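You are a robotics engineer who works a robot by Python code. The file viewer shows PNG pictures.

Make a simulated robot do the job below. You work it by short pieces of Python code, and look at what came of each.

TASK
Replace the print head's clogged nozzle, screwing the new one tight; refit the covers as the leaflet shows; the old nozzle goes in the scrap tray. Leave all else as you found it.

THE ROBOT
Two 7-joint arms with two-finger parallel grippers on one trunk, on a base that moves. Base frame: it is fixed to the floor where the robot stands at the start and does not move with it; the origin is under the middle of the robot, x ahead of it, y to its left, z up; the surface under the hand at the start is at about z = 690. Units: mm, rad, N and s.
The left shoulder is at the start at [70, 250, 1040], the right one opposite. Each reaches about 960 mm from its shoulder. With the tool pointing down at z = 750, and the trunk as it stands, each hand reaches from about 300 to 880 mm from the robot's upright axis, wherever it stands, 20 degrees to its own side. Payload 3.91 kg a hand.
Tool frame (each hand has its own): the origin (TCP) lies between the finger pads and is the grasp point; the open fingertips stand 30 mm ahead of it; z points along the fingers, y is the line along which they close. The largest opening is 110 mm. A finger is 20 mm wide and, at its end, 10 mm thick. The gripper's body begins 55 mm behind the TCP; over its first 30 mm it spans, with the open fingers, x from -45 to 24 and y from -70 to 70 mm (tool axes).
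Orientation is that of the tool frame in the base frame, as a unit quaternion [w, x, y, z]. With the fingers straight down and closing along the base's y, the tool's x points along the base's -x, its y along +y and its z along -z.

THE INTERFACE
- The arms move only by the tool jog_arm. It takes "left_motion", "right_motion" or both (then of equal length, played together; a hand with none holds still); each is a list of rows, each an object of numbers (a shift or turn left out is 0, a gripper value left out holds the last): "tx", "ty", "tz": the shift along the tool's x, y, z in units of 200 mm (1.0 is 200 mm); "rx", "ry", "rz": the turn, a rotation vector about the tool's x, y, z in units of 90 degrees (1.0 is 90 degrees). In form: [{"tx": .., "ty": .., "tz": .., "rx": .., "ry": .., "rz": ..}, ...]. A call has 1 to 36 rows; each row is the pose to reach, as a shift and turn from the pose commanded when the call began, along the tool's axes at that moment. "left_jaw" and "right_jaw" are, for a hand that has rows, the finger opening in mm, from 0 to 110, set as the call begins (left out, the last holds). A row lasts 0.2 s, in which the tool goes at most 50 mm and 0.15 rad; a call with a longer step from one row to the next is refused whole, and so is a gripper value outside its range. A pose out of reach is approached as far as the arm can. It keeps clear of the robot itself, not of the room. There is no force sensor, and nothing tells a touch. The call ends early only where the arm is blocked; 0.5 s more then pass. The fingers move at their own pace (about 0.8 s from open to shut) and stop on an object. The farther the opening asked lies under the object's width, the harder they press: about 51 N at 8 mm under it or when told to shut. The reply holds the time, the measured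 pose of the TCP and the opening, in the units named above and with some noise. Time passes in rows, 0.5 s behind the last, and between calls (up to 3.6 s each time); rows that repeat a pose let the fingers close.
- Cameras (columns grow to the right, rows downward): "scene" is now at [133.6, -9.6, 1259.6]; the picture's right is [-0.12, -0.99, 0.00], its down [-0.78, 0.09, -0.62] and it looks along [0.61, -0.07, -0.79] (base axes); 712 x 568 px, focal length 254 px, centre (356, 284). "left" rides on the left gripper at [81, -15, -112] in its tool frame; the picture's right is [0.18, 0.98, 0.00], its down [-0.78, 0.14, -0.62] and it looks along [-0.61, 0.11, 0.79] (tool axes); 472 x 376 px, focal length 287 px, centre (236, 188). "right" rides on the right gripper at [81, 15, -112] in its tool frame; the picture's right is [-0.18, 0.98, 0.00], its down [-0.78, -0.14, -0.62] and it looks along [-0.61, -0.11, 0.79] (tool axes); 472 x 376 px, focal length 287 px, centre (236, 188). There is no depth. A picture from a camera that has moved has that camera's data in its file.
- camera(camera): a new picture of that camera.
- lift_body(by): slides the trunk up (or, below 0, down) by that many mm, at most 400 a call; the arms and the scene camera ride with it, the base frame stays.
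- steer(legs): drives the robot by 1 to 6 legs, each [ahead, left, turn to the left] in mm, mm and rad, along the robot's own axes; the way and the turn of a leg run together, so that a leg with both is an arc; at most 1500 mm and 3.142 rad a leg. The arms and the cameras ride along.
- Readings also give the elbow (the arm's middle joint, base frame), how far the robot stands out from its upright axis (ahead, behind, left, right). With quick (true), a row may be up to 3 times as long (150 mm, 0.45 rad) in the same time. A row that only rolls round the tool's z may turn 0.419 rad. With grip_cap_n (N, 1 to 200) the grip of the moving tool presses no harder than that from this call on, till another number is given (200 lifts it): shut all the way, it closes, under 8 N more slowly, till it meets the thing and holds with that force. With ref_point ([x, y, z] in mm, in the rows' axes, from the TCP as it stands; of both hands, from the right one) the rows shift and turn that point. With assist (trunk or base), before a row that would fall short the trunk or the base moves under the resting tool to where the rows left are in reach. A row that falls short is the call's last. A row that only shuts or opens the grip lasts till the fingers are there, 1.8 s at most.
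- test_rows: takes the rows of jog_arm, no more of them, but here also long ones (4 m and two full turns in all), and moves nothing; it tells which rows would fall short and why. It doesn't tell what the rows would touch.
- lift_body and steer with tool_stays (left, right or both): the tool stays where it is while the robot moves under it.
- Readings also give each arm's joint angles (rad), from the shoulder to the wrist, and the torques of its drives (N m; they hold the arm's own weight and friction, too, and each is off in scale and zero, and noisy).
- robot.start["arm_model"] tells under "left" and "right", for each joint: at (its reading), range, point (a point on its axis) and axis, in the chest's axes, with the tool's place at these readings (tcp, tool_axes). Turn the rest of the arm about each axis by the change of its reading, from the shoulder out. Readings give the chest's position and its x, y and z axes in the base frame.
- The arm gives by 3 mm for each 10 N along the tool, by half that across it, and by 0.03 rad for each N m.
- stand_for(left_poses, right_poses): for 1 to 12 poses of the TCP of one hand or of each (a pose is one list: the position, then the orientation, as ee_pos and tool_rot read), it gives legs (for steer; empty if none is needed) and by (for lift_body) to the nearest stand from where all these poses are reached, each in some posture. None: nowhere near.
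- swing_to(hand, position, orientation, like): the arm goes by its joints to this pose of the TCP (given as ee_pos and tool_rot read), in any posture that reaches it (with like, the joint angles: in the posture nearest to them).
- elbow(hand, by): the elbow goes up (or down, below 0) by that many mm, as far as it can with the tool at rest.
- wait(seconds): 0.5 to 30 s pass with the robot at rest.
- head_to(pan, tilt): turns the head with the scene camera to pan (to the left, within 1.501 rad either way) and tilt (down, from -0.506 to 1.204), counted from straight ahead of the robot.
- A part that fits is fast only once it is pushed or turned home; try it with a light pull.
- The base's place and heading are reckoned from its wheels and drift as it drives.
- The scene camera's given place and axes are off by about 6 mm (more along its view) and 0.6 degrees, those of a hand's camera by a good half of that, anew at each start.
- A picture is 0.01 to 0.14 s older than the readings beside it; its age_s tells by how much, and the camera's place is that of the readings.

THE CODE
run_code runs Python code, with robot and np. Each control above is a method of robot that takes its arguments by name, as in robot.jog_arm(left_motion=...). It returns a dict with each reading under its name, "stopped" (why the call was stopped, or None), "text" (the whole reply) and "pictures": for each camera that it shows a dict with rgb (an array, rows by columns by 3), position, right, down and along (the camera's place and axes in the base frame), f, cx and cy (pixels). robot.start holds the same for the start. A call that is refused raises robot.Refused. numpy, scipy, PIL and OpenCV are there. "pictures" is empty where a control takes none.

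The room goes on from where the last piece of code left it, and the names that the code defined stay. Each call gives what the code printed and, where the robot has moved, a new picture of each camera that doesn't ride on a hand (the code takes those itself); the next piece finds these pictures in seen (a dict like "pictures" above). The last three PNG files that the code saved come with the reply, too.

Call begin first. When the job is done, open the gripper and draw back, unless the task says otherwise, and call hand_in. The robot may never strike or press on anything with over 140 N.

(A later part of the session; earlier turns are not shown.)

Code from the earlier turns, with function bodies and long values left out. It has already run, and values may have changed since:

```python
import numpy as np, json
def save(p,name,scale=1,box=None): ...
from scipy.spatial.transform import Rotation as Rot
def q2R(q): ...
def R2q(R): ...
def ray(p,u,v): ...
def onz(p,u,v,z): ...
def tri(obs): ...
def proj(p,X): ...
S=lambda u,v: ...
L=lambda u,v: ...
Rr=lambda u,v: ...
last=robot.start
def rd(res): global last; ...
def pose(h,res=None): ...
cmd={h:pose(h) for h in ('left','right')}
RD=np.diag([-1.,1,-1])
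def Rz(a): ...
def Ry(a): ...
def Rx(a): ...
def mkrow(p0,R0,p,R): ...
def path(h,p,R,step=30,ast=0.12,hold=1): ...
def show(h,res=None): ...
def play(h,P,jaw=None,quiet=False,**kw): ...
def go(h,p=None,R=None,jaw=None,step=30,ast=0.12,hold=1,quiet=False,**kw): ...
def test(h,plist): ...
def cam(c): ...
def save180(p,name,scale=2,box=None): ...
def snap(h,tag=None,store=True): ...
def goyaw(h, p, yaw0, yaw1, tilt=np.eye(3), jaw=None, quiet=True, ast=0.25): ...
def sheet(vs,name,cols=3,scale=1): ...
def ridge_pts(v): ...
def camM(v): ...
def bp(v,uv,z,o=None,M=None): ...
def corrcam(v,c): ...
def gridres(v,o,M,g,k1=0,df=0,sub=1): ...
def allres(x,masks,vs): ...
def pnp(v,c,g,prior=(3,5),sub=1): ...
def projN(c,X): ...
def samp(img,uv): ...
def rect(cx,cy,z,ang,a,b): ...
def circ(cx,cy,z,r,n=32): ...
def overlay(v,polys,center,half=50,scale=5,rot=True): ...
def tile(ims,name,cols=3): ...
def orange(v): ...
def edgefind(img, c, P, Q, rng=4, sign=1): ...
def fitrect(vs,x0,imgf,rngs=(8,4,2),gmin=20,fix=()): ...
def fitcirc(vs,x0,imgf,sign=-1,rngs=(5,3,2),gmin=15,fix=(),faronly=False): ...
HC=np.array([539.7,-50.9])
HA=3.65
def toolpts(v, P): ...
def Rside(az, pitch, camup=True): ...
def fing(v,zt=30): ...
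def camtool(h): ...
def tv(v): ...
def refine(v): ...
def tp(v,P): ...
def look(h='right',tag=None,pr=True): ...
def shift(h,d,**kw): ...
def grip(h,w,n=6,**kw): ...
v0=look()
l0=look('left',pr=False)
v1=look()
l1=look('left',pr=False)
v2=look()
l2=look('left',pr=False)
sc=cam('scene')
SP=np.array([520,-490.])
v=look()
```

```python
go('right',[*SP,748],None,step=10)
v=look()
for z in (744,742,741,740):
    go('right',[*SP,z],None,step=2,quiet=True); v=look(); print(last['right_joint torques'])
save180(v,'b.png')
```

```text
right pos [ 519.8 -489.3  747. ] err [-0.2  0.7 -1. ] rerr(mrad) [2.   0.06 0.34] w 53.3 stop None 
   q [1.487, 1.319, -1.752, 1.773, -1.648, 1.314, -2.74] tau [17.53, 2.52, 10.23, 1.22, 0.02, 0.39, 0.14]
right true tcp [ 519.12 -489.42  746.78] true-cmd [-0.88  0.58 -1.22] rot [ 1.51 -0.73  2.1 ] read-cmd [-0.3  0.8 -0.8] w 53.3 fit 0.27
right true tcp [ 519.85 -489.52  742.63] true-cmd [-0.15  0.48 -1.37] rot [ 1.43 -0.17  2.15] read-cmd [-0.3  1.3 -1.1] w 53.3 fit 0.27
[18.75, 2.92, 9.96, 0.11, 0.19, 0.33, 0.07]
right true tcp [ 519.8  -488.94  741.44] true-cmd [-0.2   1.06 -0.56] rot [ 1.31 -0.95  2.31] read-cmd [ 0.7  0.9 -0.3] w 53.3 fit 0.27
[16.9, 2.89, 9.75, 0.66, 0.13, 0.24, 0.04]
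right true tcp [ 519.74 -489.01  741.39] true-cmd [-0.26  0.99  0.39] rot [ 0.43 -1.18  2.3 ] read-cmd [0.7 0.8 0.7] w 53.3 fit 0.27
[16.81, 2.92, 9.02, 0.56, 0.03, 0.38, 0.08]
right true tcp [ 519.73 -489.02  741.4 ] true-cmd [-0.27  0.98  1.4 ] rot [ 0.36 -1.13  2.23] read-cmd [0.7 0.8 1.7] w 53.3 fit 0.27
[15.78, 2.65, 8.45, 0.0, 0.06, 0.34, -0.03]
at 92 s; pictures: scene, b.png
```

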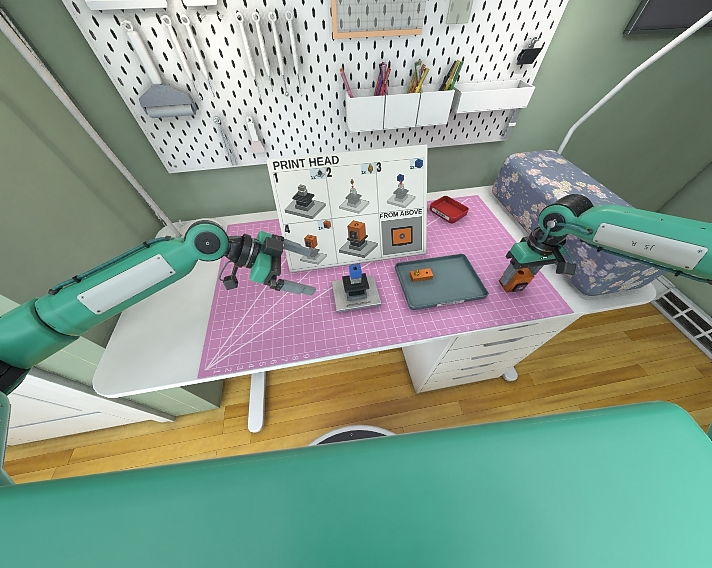

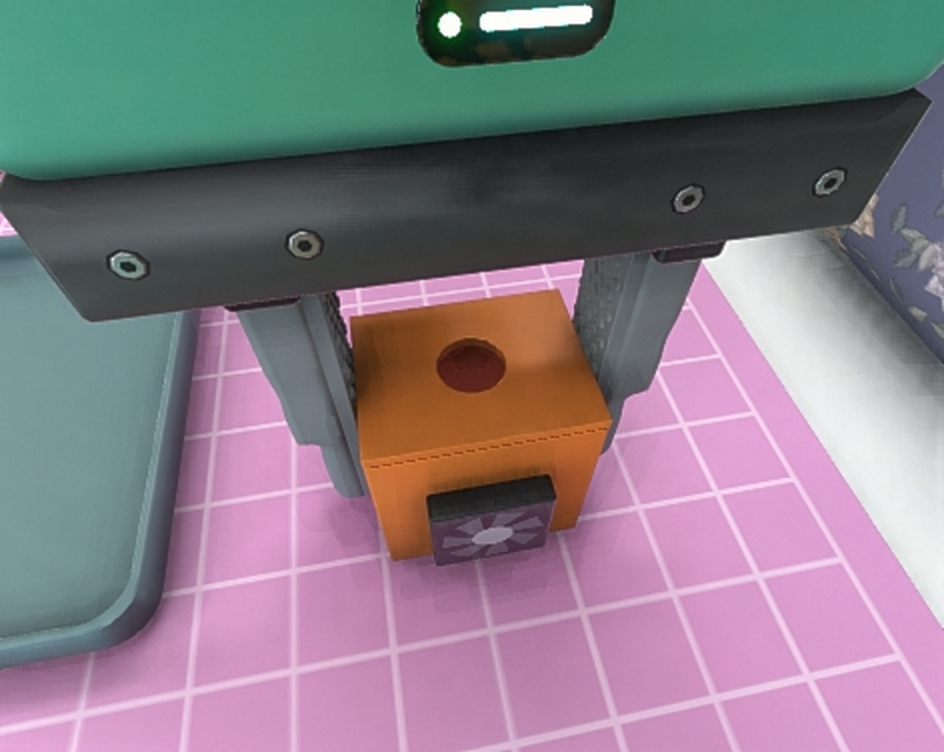

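```python
go('right',[*SP,742],None,step=2,quiet=True); SHROUD_PARK=cmd['right']
grip('right',80)
go('right',[*SP,800],None,step=15,quiet=True); vpark=look()
go('right',[*SP,880],None,quiet=True)
go('right',[*HC,880],None,quiet=True)
sv=[]; y=HA
goyaw('right',[*HC,855],y,y,jaw=60); sv.append(look())
for yy in (55,-45,-95,HA):
    goyaw('right',[*HC,855],y,yy); y=yy; sv.append(look())
tile([overlay(v,[],np.r_[HC,795],half=40,scale=6) for v in sv]+[overlay(vpark,[],np.r_[SP,740],half=80,scale=3)],'a.png')
```

```text
right pos [ 520.6 -489.9  740.8] err [ 0.6  0.1 -1.2] rerr(mrad) [2.   0.06 0.34] w 80.3 stop None 
   q [1.506, 1.312, -1.792, 1.768, -1.646, 1.292, -2.738] tau [17.88, 1.87, 9.52, 0.85, 0.11, 0.3, 0.05]
right true tcp [ 518.99 -490.04  798.04] true-cmd [-1.01 -0.04 -1.96] rot [ 0.86 -0.15  1.57] read-cmd [-0.1  0.5 -1. ] w 80.3 fit 0.2
right true tcp [539.77 -50.47 852.37] true-cmd [ 0.07  0.43 -2.63] rot [-3.39  3.91  1.14] read-cmd [ 0.4  1.2 -2. ] w 60.1 fit 0.23
right true tcp [539.07 -51.88 854.  ] true-cmd [-0.63 -0.98 -1.  ] rot [-1.17 -3.6   1.64] read-cmd [-0.8 -0.7  0.3] w 60.1 fit 0.26
right true tcp [539.97 -50.92 854.18] true-cmd [ 0.27 -0.02 -0.82] rot [-3.68  1.88  1.62] read-cmd [-0.1 -0.4  0. ] w 60.1 fit 0.25
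right true tcp [539.96 -51.   855.08] true-cmd [ 0.26 -0.1   0.08] rot [-1.15 -2.82 -0.76] read-cmd [ 0.6 -1.1  1.2] w 60.1 fit 0.24
right true tcp [539.68 -50.85 855.18] true-cmd [-0.02  0.05  0.18] rot [-3.55  3.36 -2.75] read-cmd [-0.1  0.8  0. ] w 60.1 fit 0.23
at 111 s; pictures: scene, a.png
```

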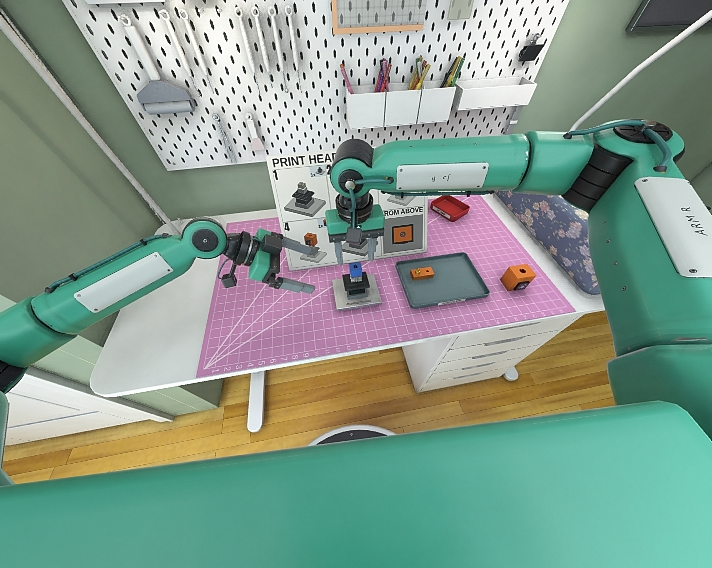

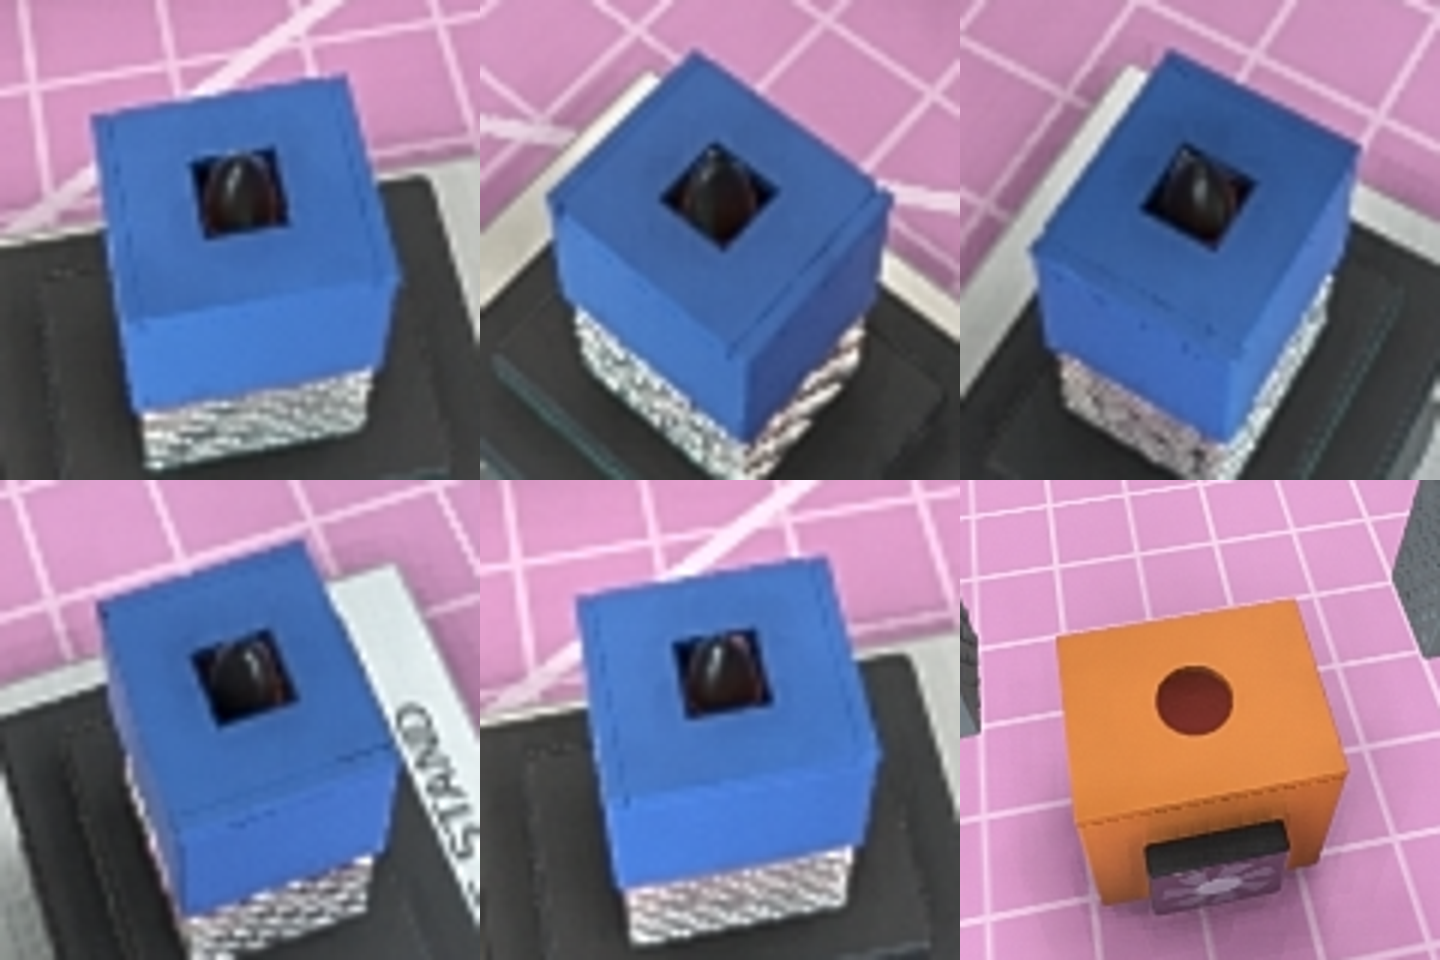

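```python
def blue(v):
    im=np.asarray(v['rgb']).astype(float); return (im[...,2]-im[...,0])
sk=fitrect(sv,[*HC,804,HA,11,13],blue,rngs=(5,3,2)); print(sk)
vl=look('left')
def box(cx,cy,z0,z1,ang,a,b): return [rect(cx,cy,z0,ang,a,b),rect(cx,cy,z1,ang,a,b)]
x_=sk[0]
tile([overlay(v,box(x_[0],x_[1],x_[2],781,*x_[3:]),np.r_[HC,792],half=40,scale=7) for v in (sv[0],sv[1],sv[3],vl)],'a.png',2)
```

```text
(array([539.73, -50.97, 804.25,   4.05,  12.21,  13.96]), np.float64(0.2993972295166926), 150)
left true tcp [532.77  76.91 828.67] true-cmd [-1.43 -0.49 -1.33] rot [-1.27  0.14  1.41] read-cmd [-0.8 -0.1  0. ] w 110.0 fit 0.22
at 112 s; pictures: scene, a.png
```

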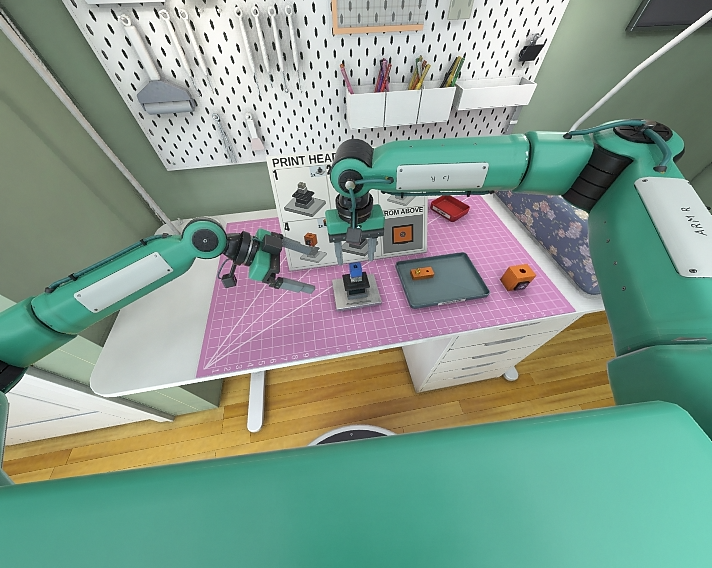

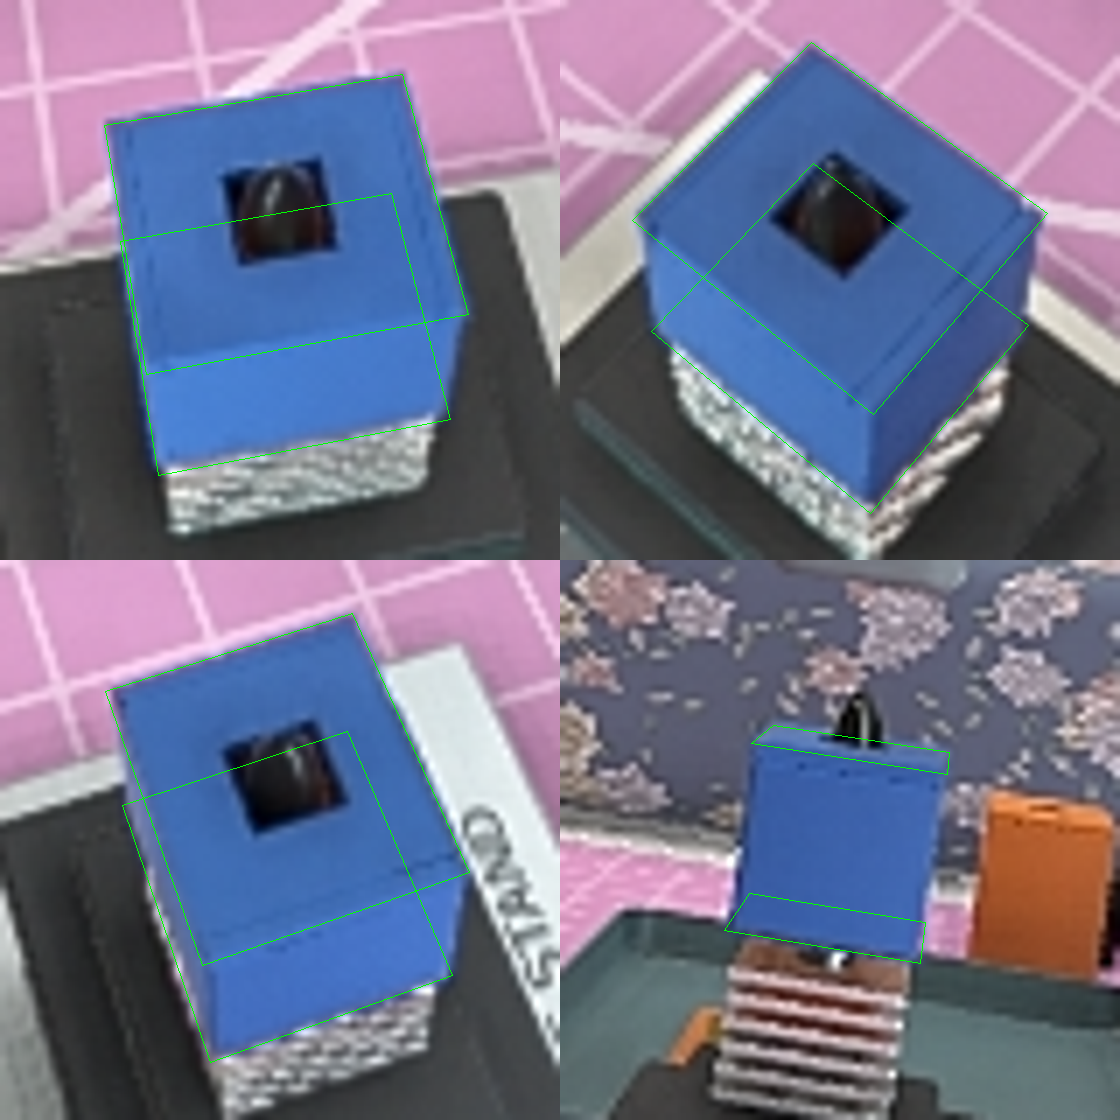

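```python
def servo(p,R,tol=0.3,n=4,h='right',pr=False,rtol=2.5):
    p=np.array(p,float)
    for i in range(n+1):
        v=look(h,pr=pr)
        e=p-v['tcp_t']; er=Rot.from_matrix(R@v['R_t'].T)
        if (np.abs(e).max()<tol and np.abs(er.as_rotvec()).max()*1000<rtol) or i==n: break
        go(h,cmd[h][0]+e*0.9,Rot.from_rotvec(er.as_rotvec()*0.8).as_matrix()@cmd[h][1],quiet=True)
    print('servo',i,'true',v['tcp_t'],'err',-e,'rot',-er.as_rotvec()*1000,'cmd',cmd[h][0],'w',v['w'])
    return v
RH=Rz(HA)@RD
go('right',[*HC,813],RH,jaw=45,step=10,quiet=True)
v=servo([*HC,812.5],RH)
grip('right',0,grip_cap_n=25)
v0=look(); l0=look('left',pr=False); SOCK_GRIP=(cmd['right'],v0)
shift('right',[0,0,6],step=1.5)
v1=look(); l1=look('left',pr=False)
tile([overlay(a,box(*HC,804.3,781,HA,11.8,13.8),np.r_[HC,790],half=50,scale=6) for a in (l0,l1,v0,v1)],'a.png',2)
```

```text
servo 4 true [539.31 -51.78 813.12] err [-0.39 -0.88  0.62] rot [ 0.93 -1.94  5.92] cmd [539.32 -50.65 813.33] w 45.3
right pos [538.4 -51.4 812.3] err [-0.92 -0.75 -1.03] rerr(mrad) [0.48 2.21 4.09] w 27.5 stop None 
   q [1.609, 0.452, -1.71, 1.813, -1.569, 1.442, -1.852] tau [26.62, 1.32, 9.49, 0.03, 0.09, 0.46, 0.05]
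right true tcp [539.2  -51.33 812.76] true-cmd [-0.12 -0.68 -0.57] rot [1.06 1.96 3.89] read-cmd [-0.92 -0.75 -1.13] w 27.5 fit 0.24
right pos [538.8 -52.  817.4] err [-0.52 -1.35 -1.93] rerr(mrad) [0.48 2.21 4.09] w 27.5 stop None 
   q [1.616, 0.452, -1.705, 1.815, -1.56, 1.449, -1.852] tau [27.74, 2.02, 10.06, 0.32, 0.07, 0.52, 0.08]
right true tcp [539.07 -51.34 818.07] true-cmd [-0.25 -0.69 -1.26] rot [1.08 1.93 3.97] read-cmd [-0.52 -1.35 -1.93] w 27.5 fit 0.23
at 123 s; pictures: scene, a.png
```

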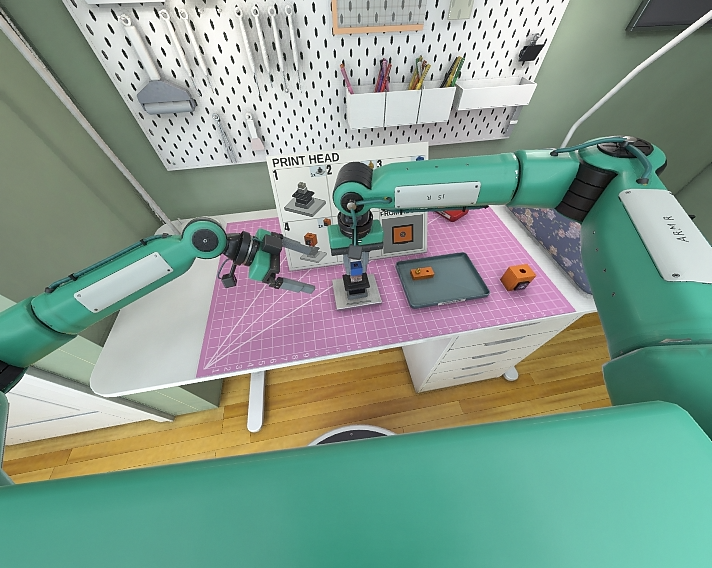

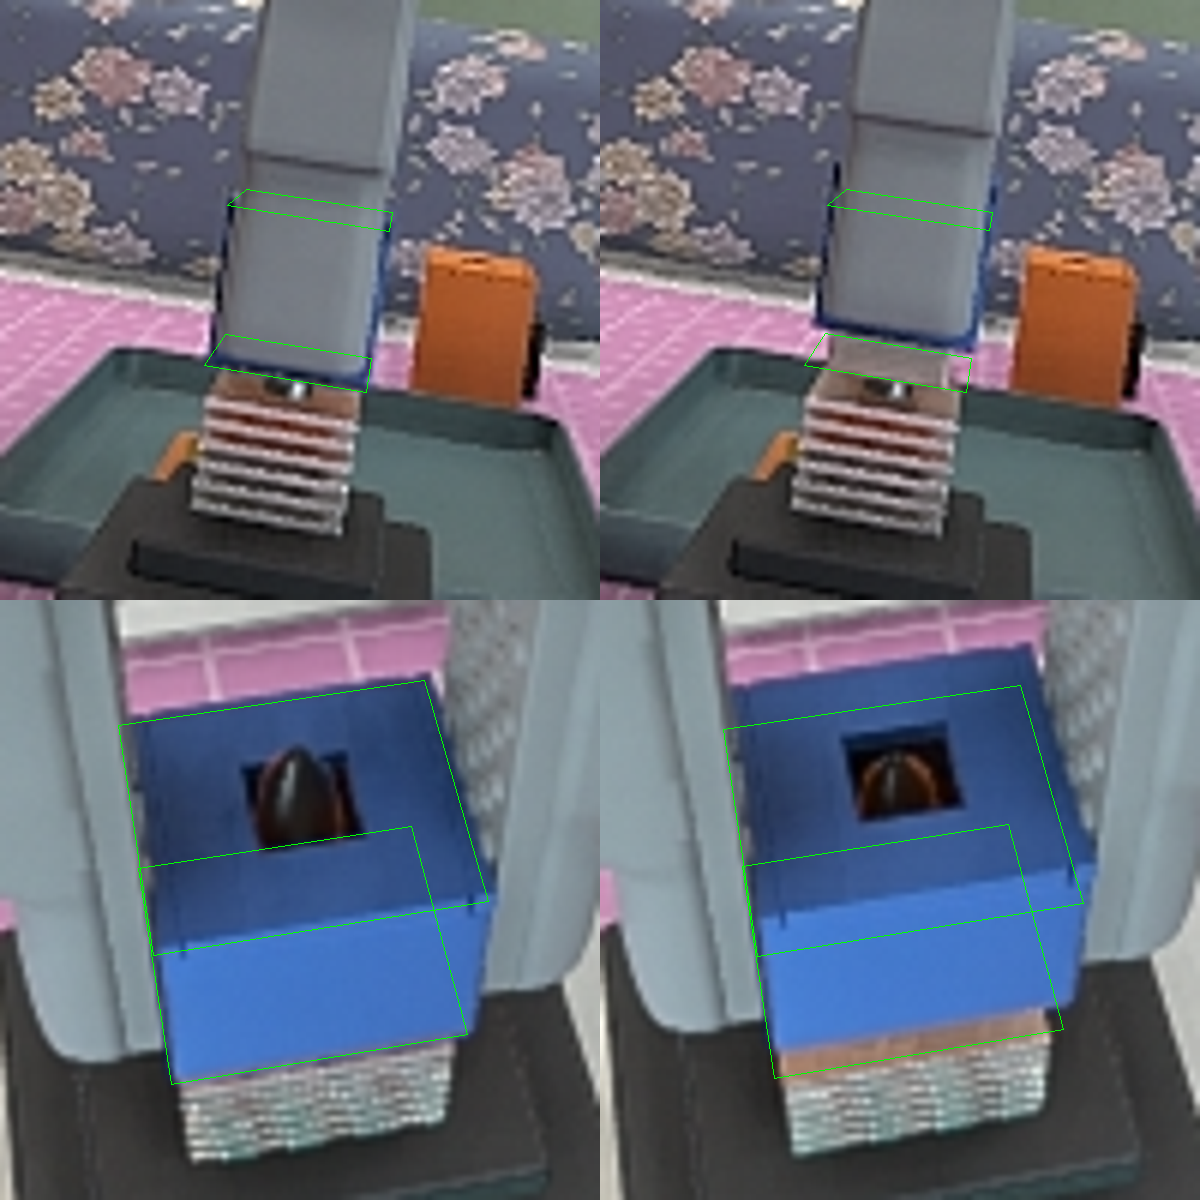

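```python
shift('right',[0,0,32],step=4,quiet=True)
v1=look(); l1=look('left',pr=False)
shift('right',[0,0,25],step=15,quiet=True)
KP=np.array([615,-485.])
go('right',[*KP,875],RH,quiet=True)
go('right',[*KP,770],RH,step=25,quiet=True)
v=look(); save180(v,'b.png')
overlay(l1,[],np.r_[HC,800],half=50,scale=8).save('a.png')
```

```text
right true tcp [539.39 -51.11 851.09] true-cmd [ 0.07 -0.46 -0.24] rot [0.33 2.09 3.73] read-cmd [-0.02 -0.55 -0.63] w 27.5 fit 0.23
right true tcp [ 614.61 -484.49  769.34] true-cmd [-0.39  0.51 -0.66] rot [ 2.55 -0.96 -1.18] read-cmd [ 0.5 -0.6 -0.3] w 27.5 fit 0.22
at 133 s; pictures: scene, b.png, a.png
```

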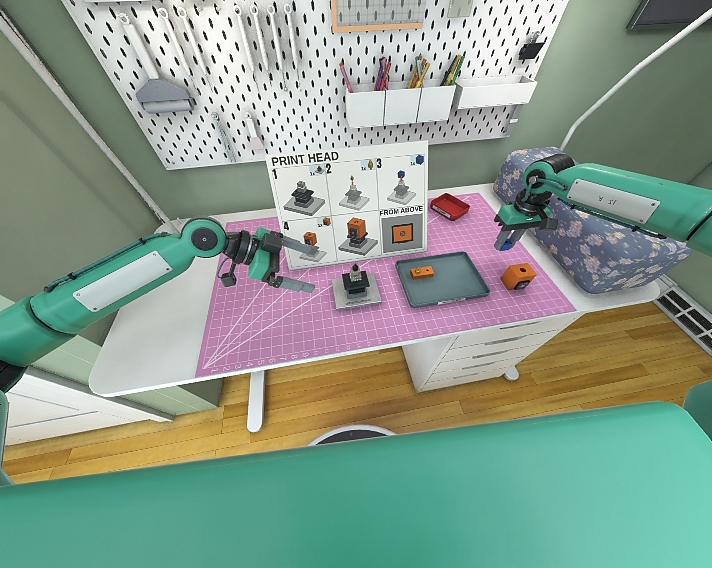

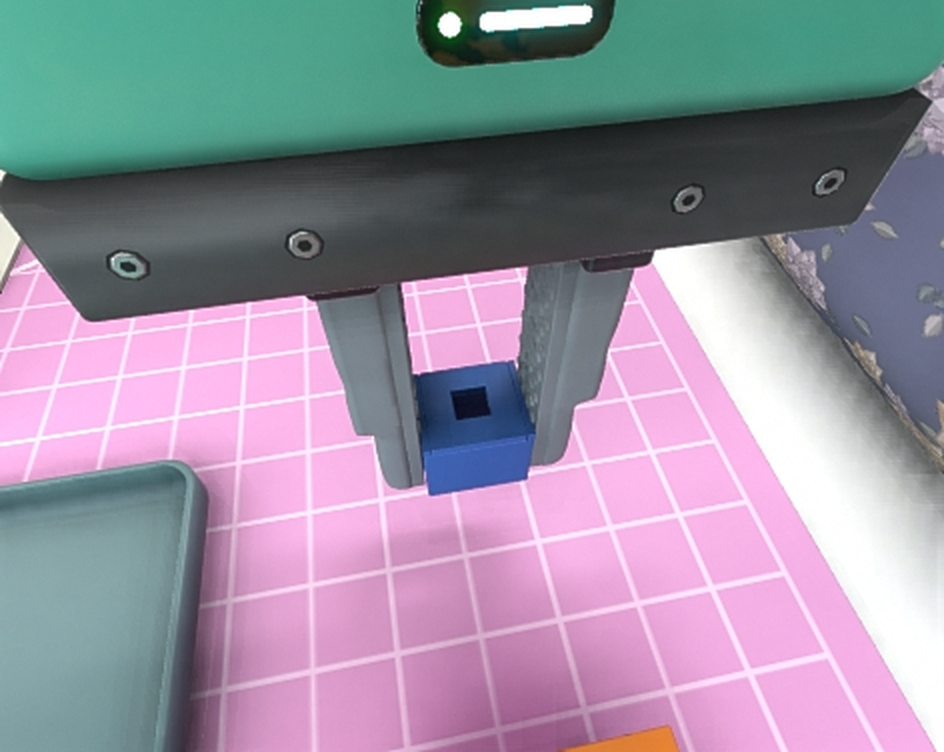

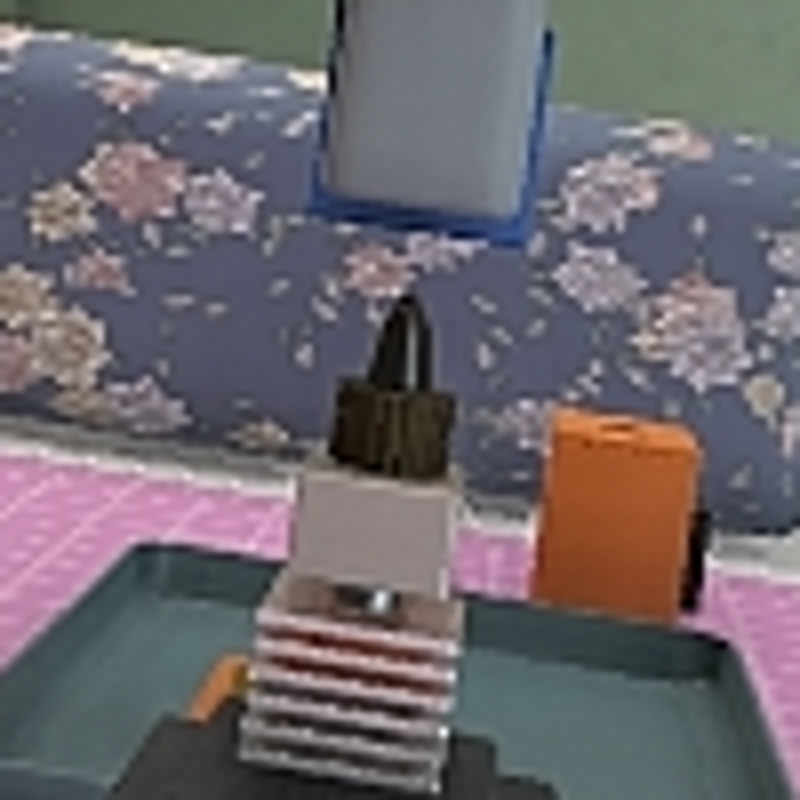

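```python
go('right',[*KP,733],None,step=10,quiet=True); v=look()
zp=v['tcp_t'][2]
for z in (729,727.5,726.5,725.5,724.5):
    go('right',[*KP,z],None,step=2,quiet=True); v=look()
    if zp-v['tcp_t'][2]<0.3: break
    zp=v['tcp_t'][2]
save180(v,'b.png')
```

```text
right true tcp [ 614.39 -484.42  732.08] true-cmd [-0.61  0.58 -0.92] rot [ 2.61 -0.58 -1.2 ] read-cmd [ 0.6 -0.4 -1.7] w 27.5 fit 0.27
right true tcp [ 614.13 -483.7   727.78] true-cmd [-0.87  1.3  -1.22] rot [ 2.71 -0.2  -1.13] read-cmd [-0.1  0.3 -0.4] w 27.5 fit 0.27
right true tcp [ 613.85 -483.52  726.07] true-cmd [-1.15  1.48 -1.43] rot [ 2.6  -0.4  -1.25] read-cmd [-0.3  1.4 -1.1] w 27.5 fit 0.27
right true tcp [ 613.82 -483.65  725.54] true-cmd [-1.18  1.35 -0.96] rot [ 2.11 -0.28 -1.17] read-cmd [ 0.   1.5 -2.5] w 27.5 fit 0.27
right true tcp [ 613.77 -483.68  725.53] true-cmd [-1.23  1.32  0.03] rot [ 2.04 -0.4  -1.14] read-cmd [-0.1  1.5 -1.5] w 27.5 fit 0.27
at 140 s; pictures: scene, b.png
```

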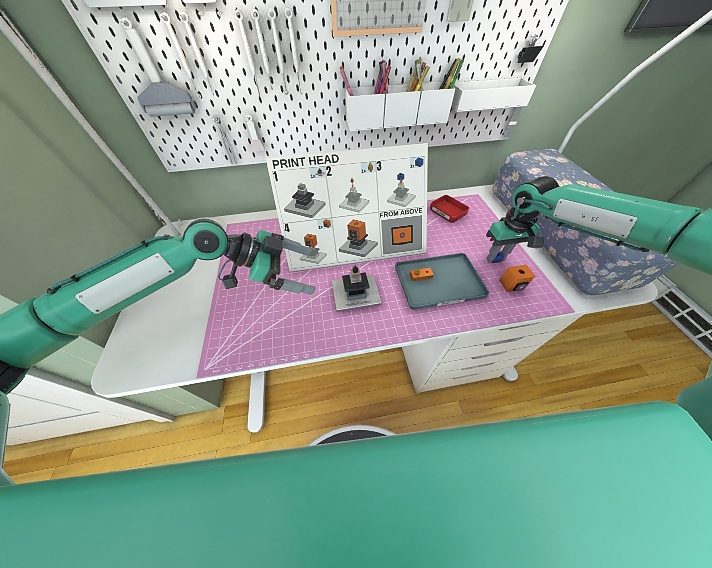

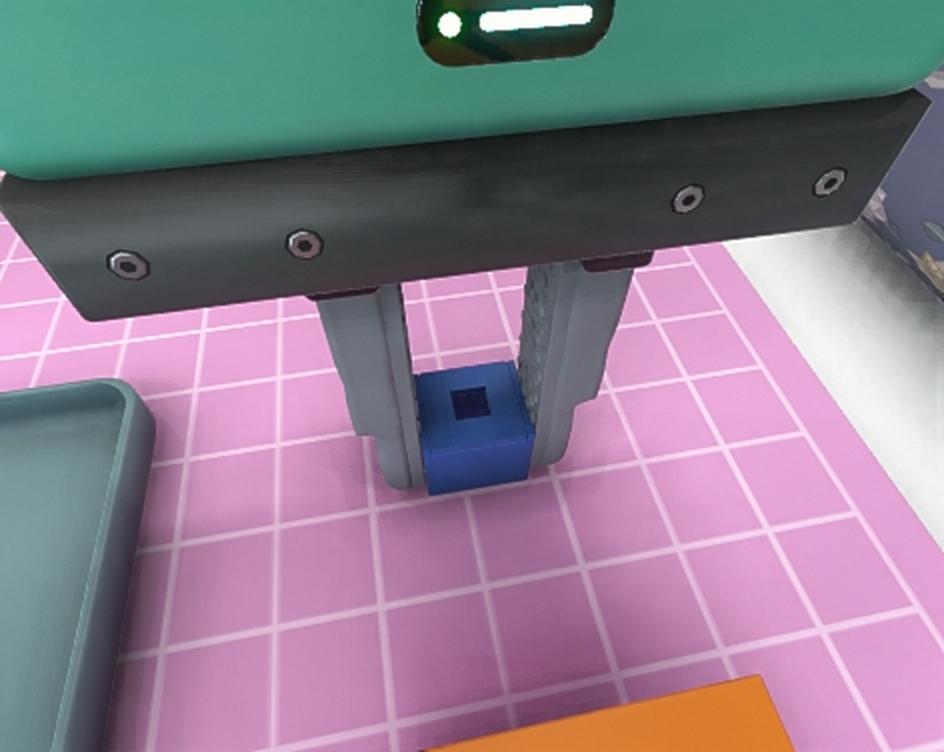

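```python
go('right',[*KP,726.5],None,step=2,quiet=True); SOCK_PARK=cmd['right']
grip('right',45)
go('right',[*KP,775],None,step=12,quiet=True); vsock=look()
go('right',[*KP,850],None,quiet=True)
NP=np.array([572,-232.])
go('right',[*NP,850],None,quiet=True)
nv=[]; y=HA
go('right',[*NP,785],None,quiet=True,jaw=50); nv.append(look())
for yy in (40,-45,-90,HA):
    goyaw('right',[*NP,785],y,yy); y=yy; nv.append(look())
tile([overlay(v,[],np.r_[NP,715],half=40,scale=6) for v in nv]+[overlay(vsock,[],np.r_[KP,710],half=40,scale=6)],'a.png')
save180(nv[0],'b.png')
```

```text
right pos [ 615.2 -483.6  723.7] err [ 0.2  1.4 -2.8] rerr(mrad) [ 2.06 -1.93 -1.72] w 45.5 stop None 
   q [1.461, 1.084, -1.744, 1.449, -1.588, 1.293, -2.833] tau [23.29, 2.87, 9.65, 0.59, 0.19, 0.3, 0.08]
right true tcp [ 613.86 -483.57  773.56] true-cmd [-1.14  1.43 -1.44] rot [ 2.19  2.5  -1.59] read-cmd [-0.1 -0.2 -1.8] w 45.5 fit 0.22
right true tcp [ 571.33 -231.57  784.76] true-cmd [-0.67  0.43 -0.24] rot [ 1.51  0.32 -2.89] read-cmd [0.1 0.8 0.1] w 50.4 fit 0.26
right true tcp [ 571.52 -231.83  784.05] true-cmd [-0.48  0.17 -0.95] rot [ 2.76 -0.84 -0.95] read-cmd [ 0.7  0.2 -1.8] w 50.4 fit 0.23
right true tcp [ 571.11 -231.3   784.26] true-cmd [-0.89  0.7  -0.74] rot [-1.41 -5.25  0.98] read-cmd [-0.8 -0.2  0.1] w 50.4 fit 0.29
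right true tcp [ 572.18 -231.61  783.65] true-cmd [ 0.18  0.39 -1.35] rot [-0.43  1.06 -0.77] read-cmd [-0.7  0.7  0.1] w 50.4 fit 0.35
right true tcp [ 571.19 -231.49  784.85] true-cmd [-0.81  0.51 -0.15] rot [-1.15 -5.68 -1.33] read-cmd [-0.7 -0.2 -0.4] w 50.4 fit 0.25
at 158 s; pictures: scene, a.png, b.png
```

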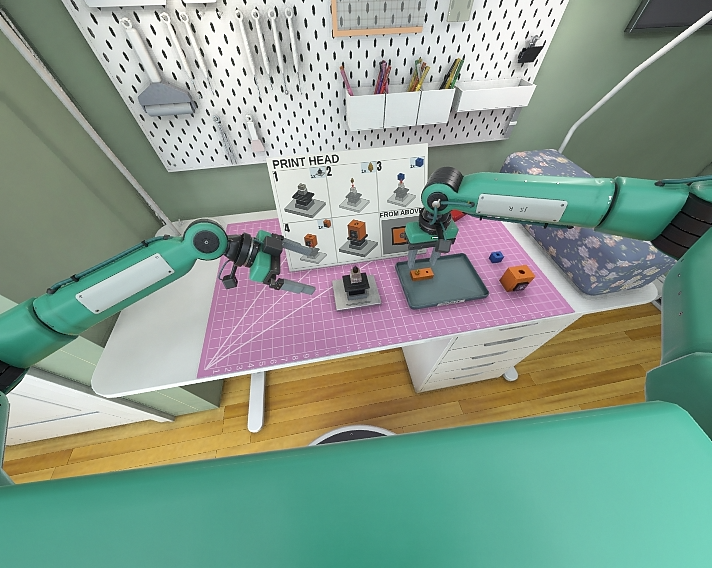

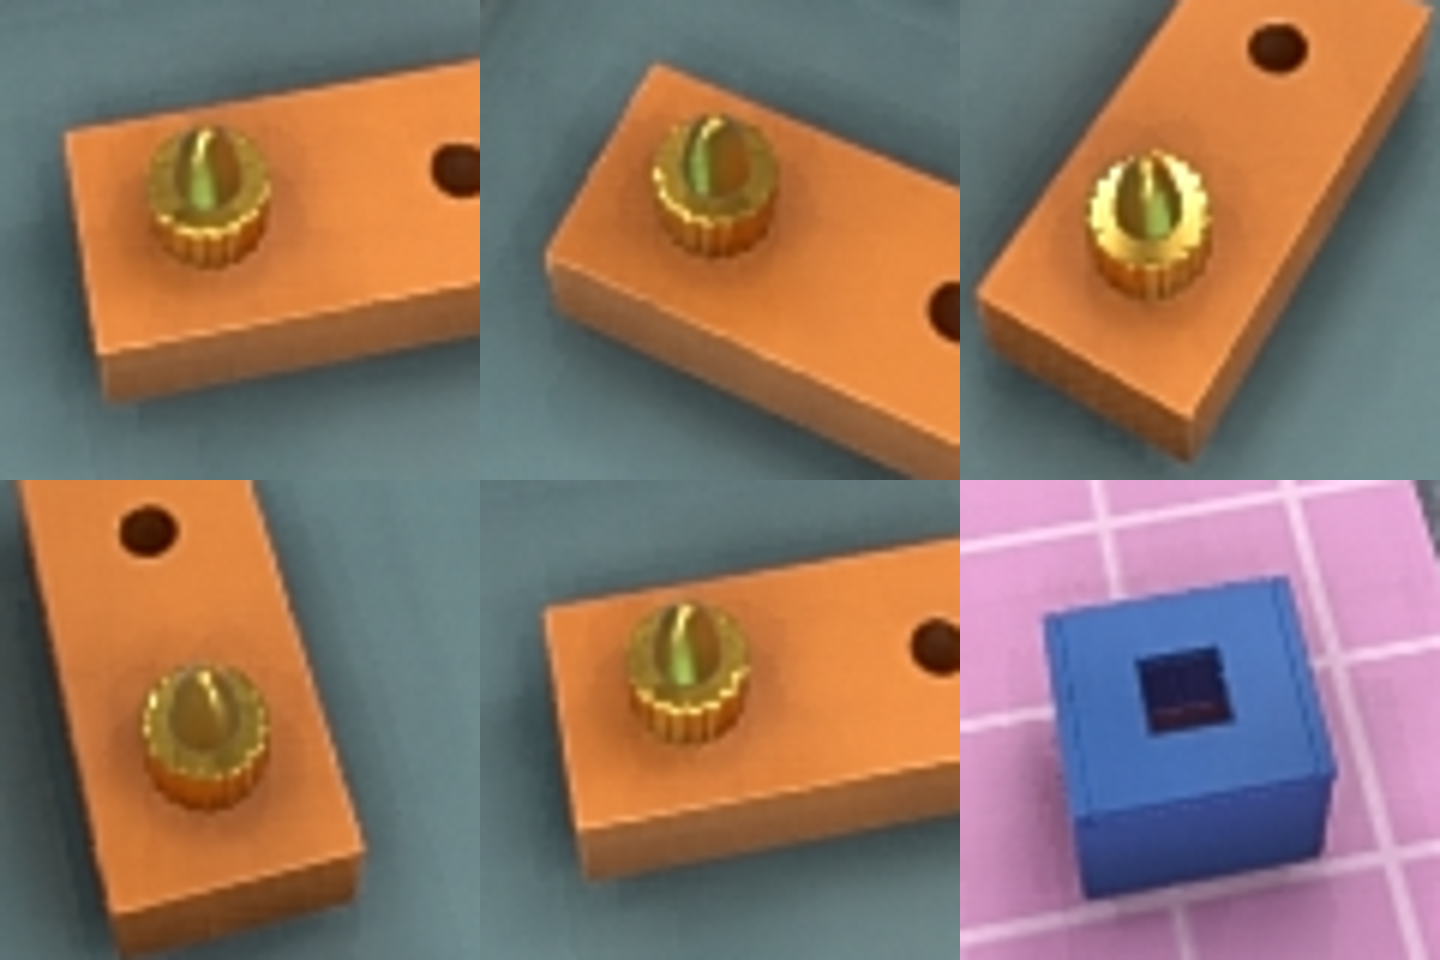

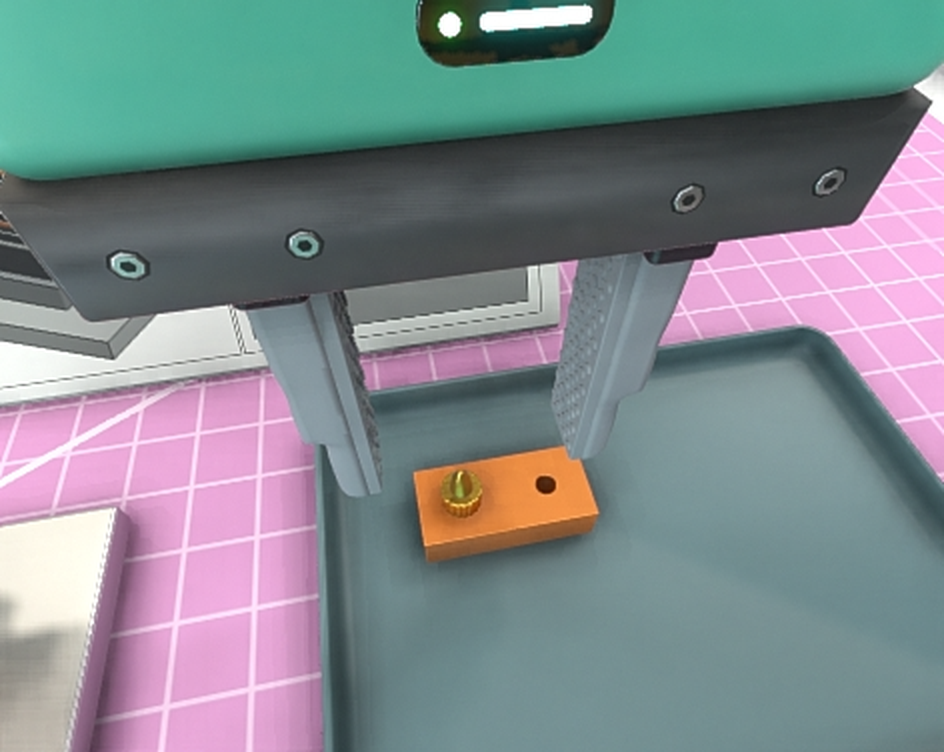

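```python
hol=fitrect(nv,[571,-242,712,HA,13,30],orange,rngs=(10,6,3,2)); print(hol)
go('right',[*NP,860],None,quiet=True)
go('right',[*HC,860],None,quiet=True)
ov=[]; y=HA
go('right',[*HC,845],None,quiet=True); ov.append(look())
for yy in (55,-60,-120,-180,-240):
    goyaw('right',[*HC,845],y,yy); y=yy; ov.append(look())
YAW=y
vl=look('left')
def cyl(cx,cy,z0,z1,r): return [circ(cx,cy,z0,r),circ(cx,cy,z1,r)]
tile([overlay(v,cyl(*HC,793,801,7)+[np.array([[*HC,812]])],np.r_[HC,797],half=30,scale=8) for v in ov[:5]+[vl]],'a.png')
tile([overlay(v,[rect(*hol[0])],np.r_[NP,715],half=60,scale=4) for v in nv],'b.png')
```

```text
(array([ 577.15, -243.77,  713.66,    3.6 ,   14.05,   30.04]), np.float64(0.1025143972565284), 161)
right true tcp [538.75 -51.29 845.88] true-cmd [-0.95 -0.39  0.88] rot [-2.34 -4.37 -1.  ] read-cmd [-1.2 -1.3  0.9] w 50.4 fit 0.23
right true tcp [539.21 -51.48 844.7 ] true-cmd [-0.49 -0.58 -0.3 ] rot [ 0.97 -2.97 -4.44] read-cmd [-1.1 -0.4 -0.2] w 50.4 fit 0.27
right true tcp [540.46 -49.1  844.17] true-cmd [ 0.76  1.8  -0.83] rot [-3.51  0.53  1.2 ] read-cmd [ 0.1  0.7 -1.1] w 50.4 fit 0.25
right true tcp [540.31 -49.61 844.64] true-cmd [ 0.61  1.29 -0.36] rot [ 3.95 -0.62  3.36] read-cmd [-0.6  1.7  0.6] w 50.4 fit 0.23
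right true tcp [540.97 -50.74 844.7 ] true-cmd [ 1.27  0.16 -0.3 ] rot [ 4.76 -0.56  2.51] read-cmd [0.2 0.  0.3] w 50.4 fit 0.21
right true tcp [540.77 -51.11 843.8 ] true-cmd [ 1.07 -0.21 -1.2 ] rot [4.17 0.8  4.16] read-cmd [-1.   0.9  0.3] w 50.4 fit 0.25
left true tcp [532.77  77.04 828.7 ] true-cmd [-1.43 -0.36 -1.3 ] rot [-1.25  0.16  1.33] read-cmd [-1.4  0.2 -0.1] w 110.0 fit 0.22
at 173 s; pictures: scene, a.png, b.png
```

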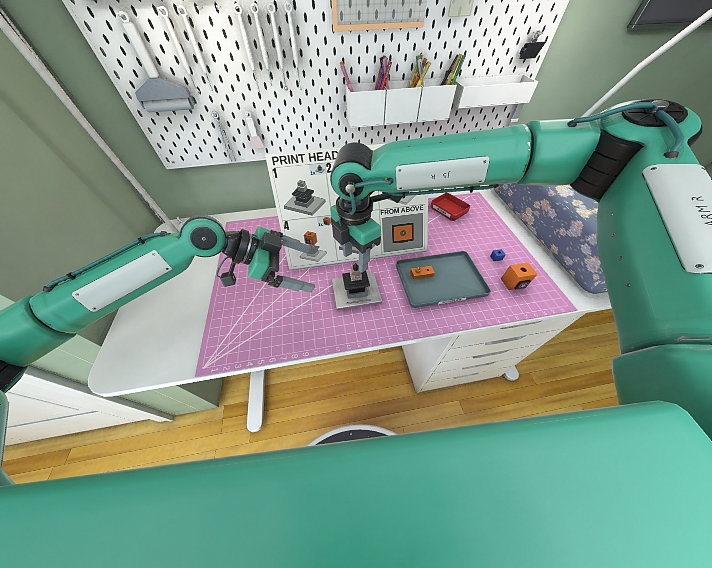

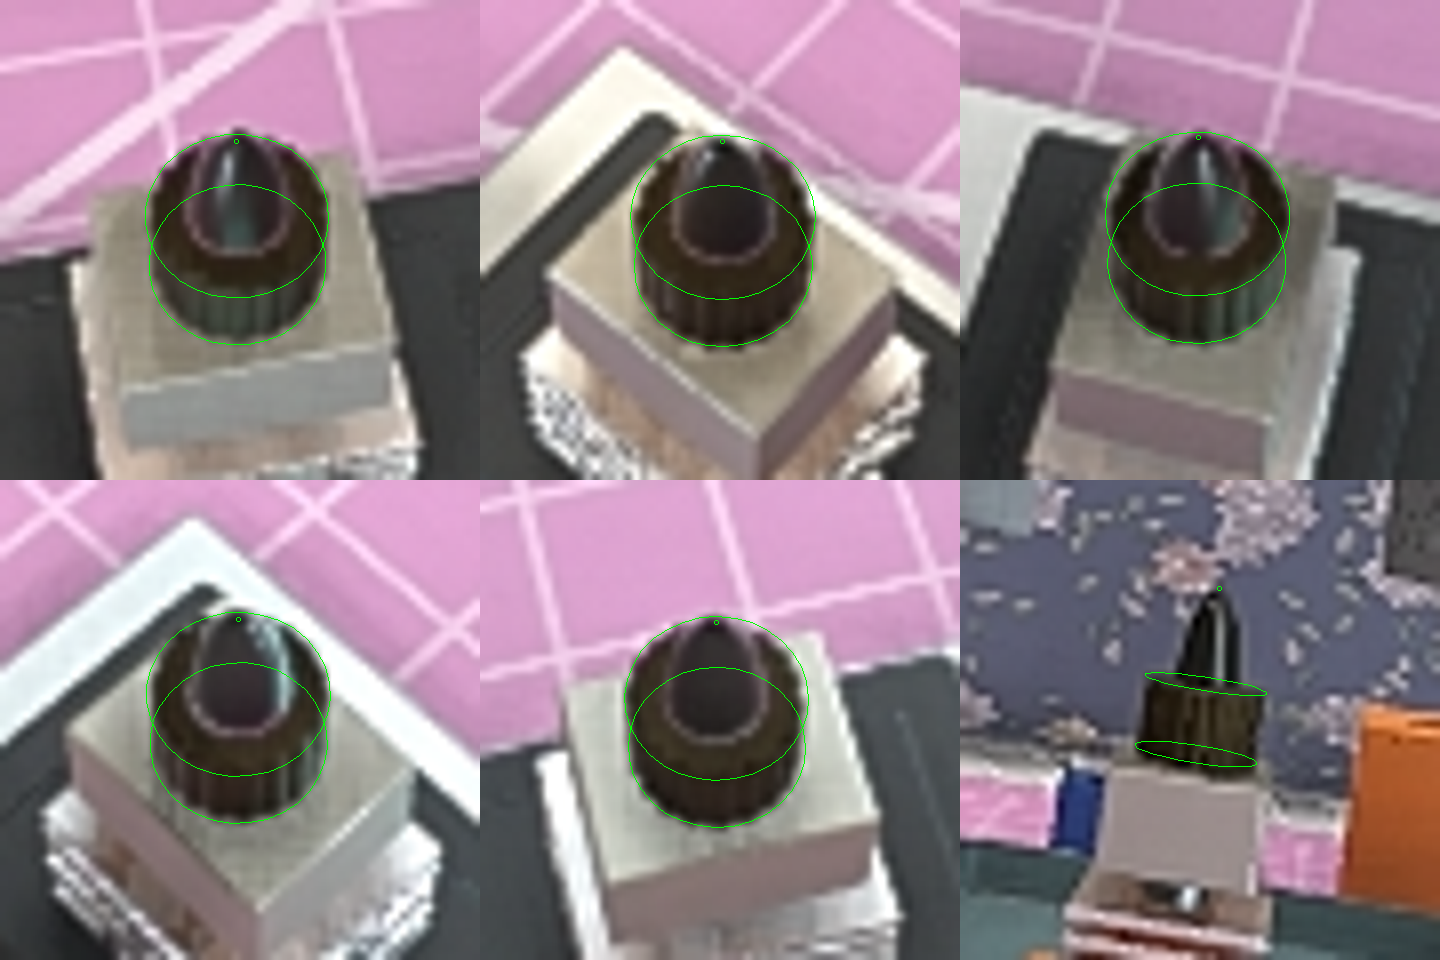

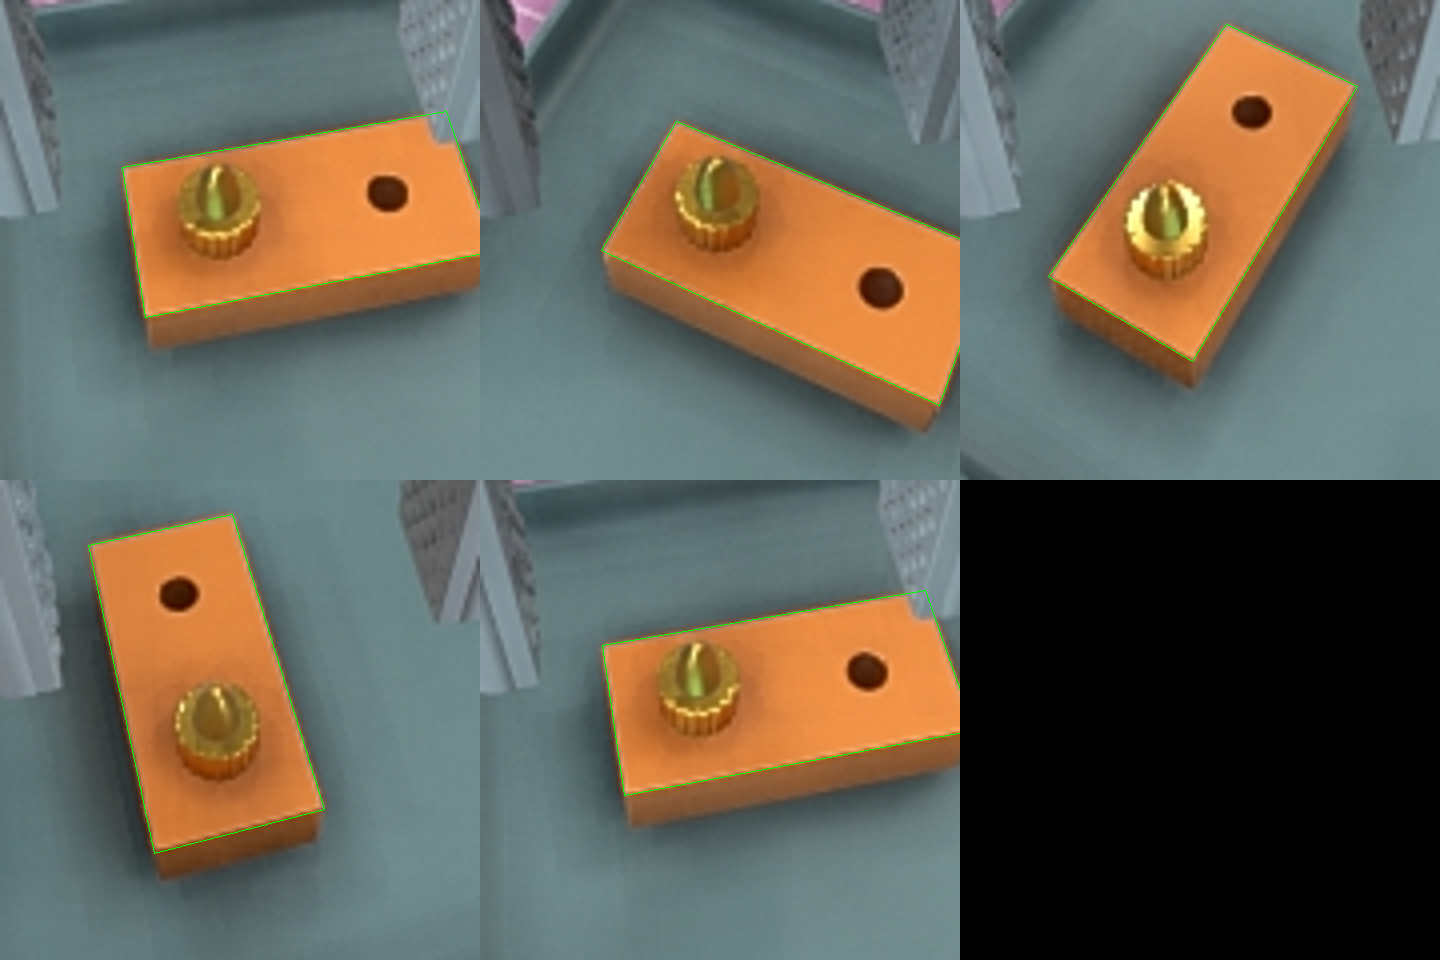

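```python
def notpink(v):
    im=np.asarray(v['rgb']).astype(float); return 2*im[...,1]-im[...,0]-im[...,2]
pl=fitrect(ov,[*HC,706,HA,50,58],notpink,rngs=(8,5,3,2),gmin=12); print(pl)
PL=pl[0]
def RY(y): return Rz(y)@RD
go('right',[*HC,824],RY(YAW),jaw=30,step=6,quiet=True)
v=look()
e=np.r_[HC,823.4]-v['tcp_t']; shift('right',e,quiet=True); v=look(); l0=look('left',pr=False)
tile([overlay(a,cyl(*HC,792.5,801.5,7),np.r_[HC,797],half=40,scale=8) for a in (v,l0)],'a.png')
tile([overlay(a,[rect(*PL)],np.r_[HC,720],half=90,scale=4) for a in (v,l0)],'b.png')
```

```text
(array([539.76, -51.11, 706.6 ,   3.72,  49.95,  59.88]), np.float64(0.15241247212209016), 235)
right true tcp [540.99 -50.62 823.45] true-cmd [ 1.29  0.28 -0.55] rot [ 0.79 -1.3   3.98] read-cmd [1.  0.9 0. ] w 30.2 fit 0.26
right true tcp [539.57 -51.39 822.87] true-cmd [ 1.16 -0.21 -1.08] rot [ 0.84 -1.17  3.86] read-cmd [ 0.09  0.18 -0.15] w 30.2 fit 0.27
at 177 s; pictures: scene, a.png, b.png
```

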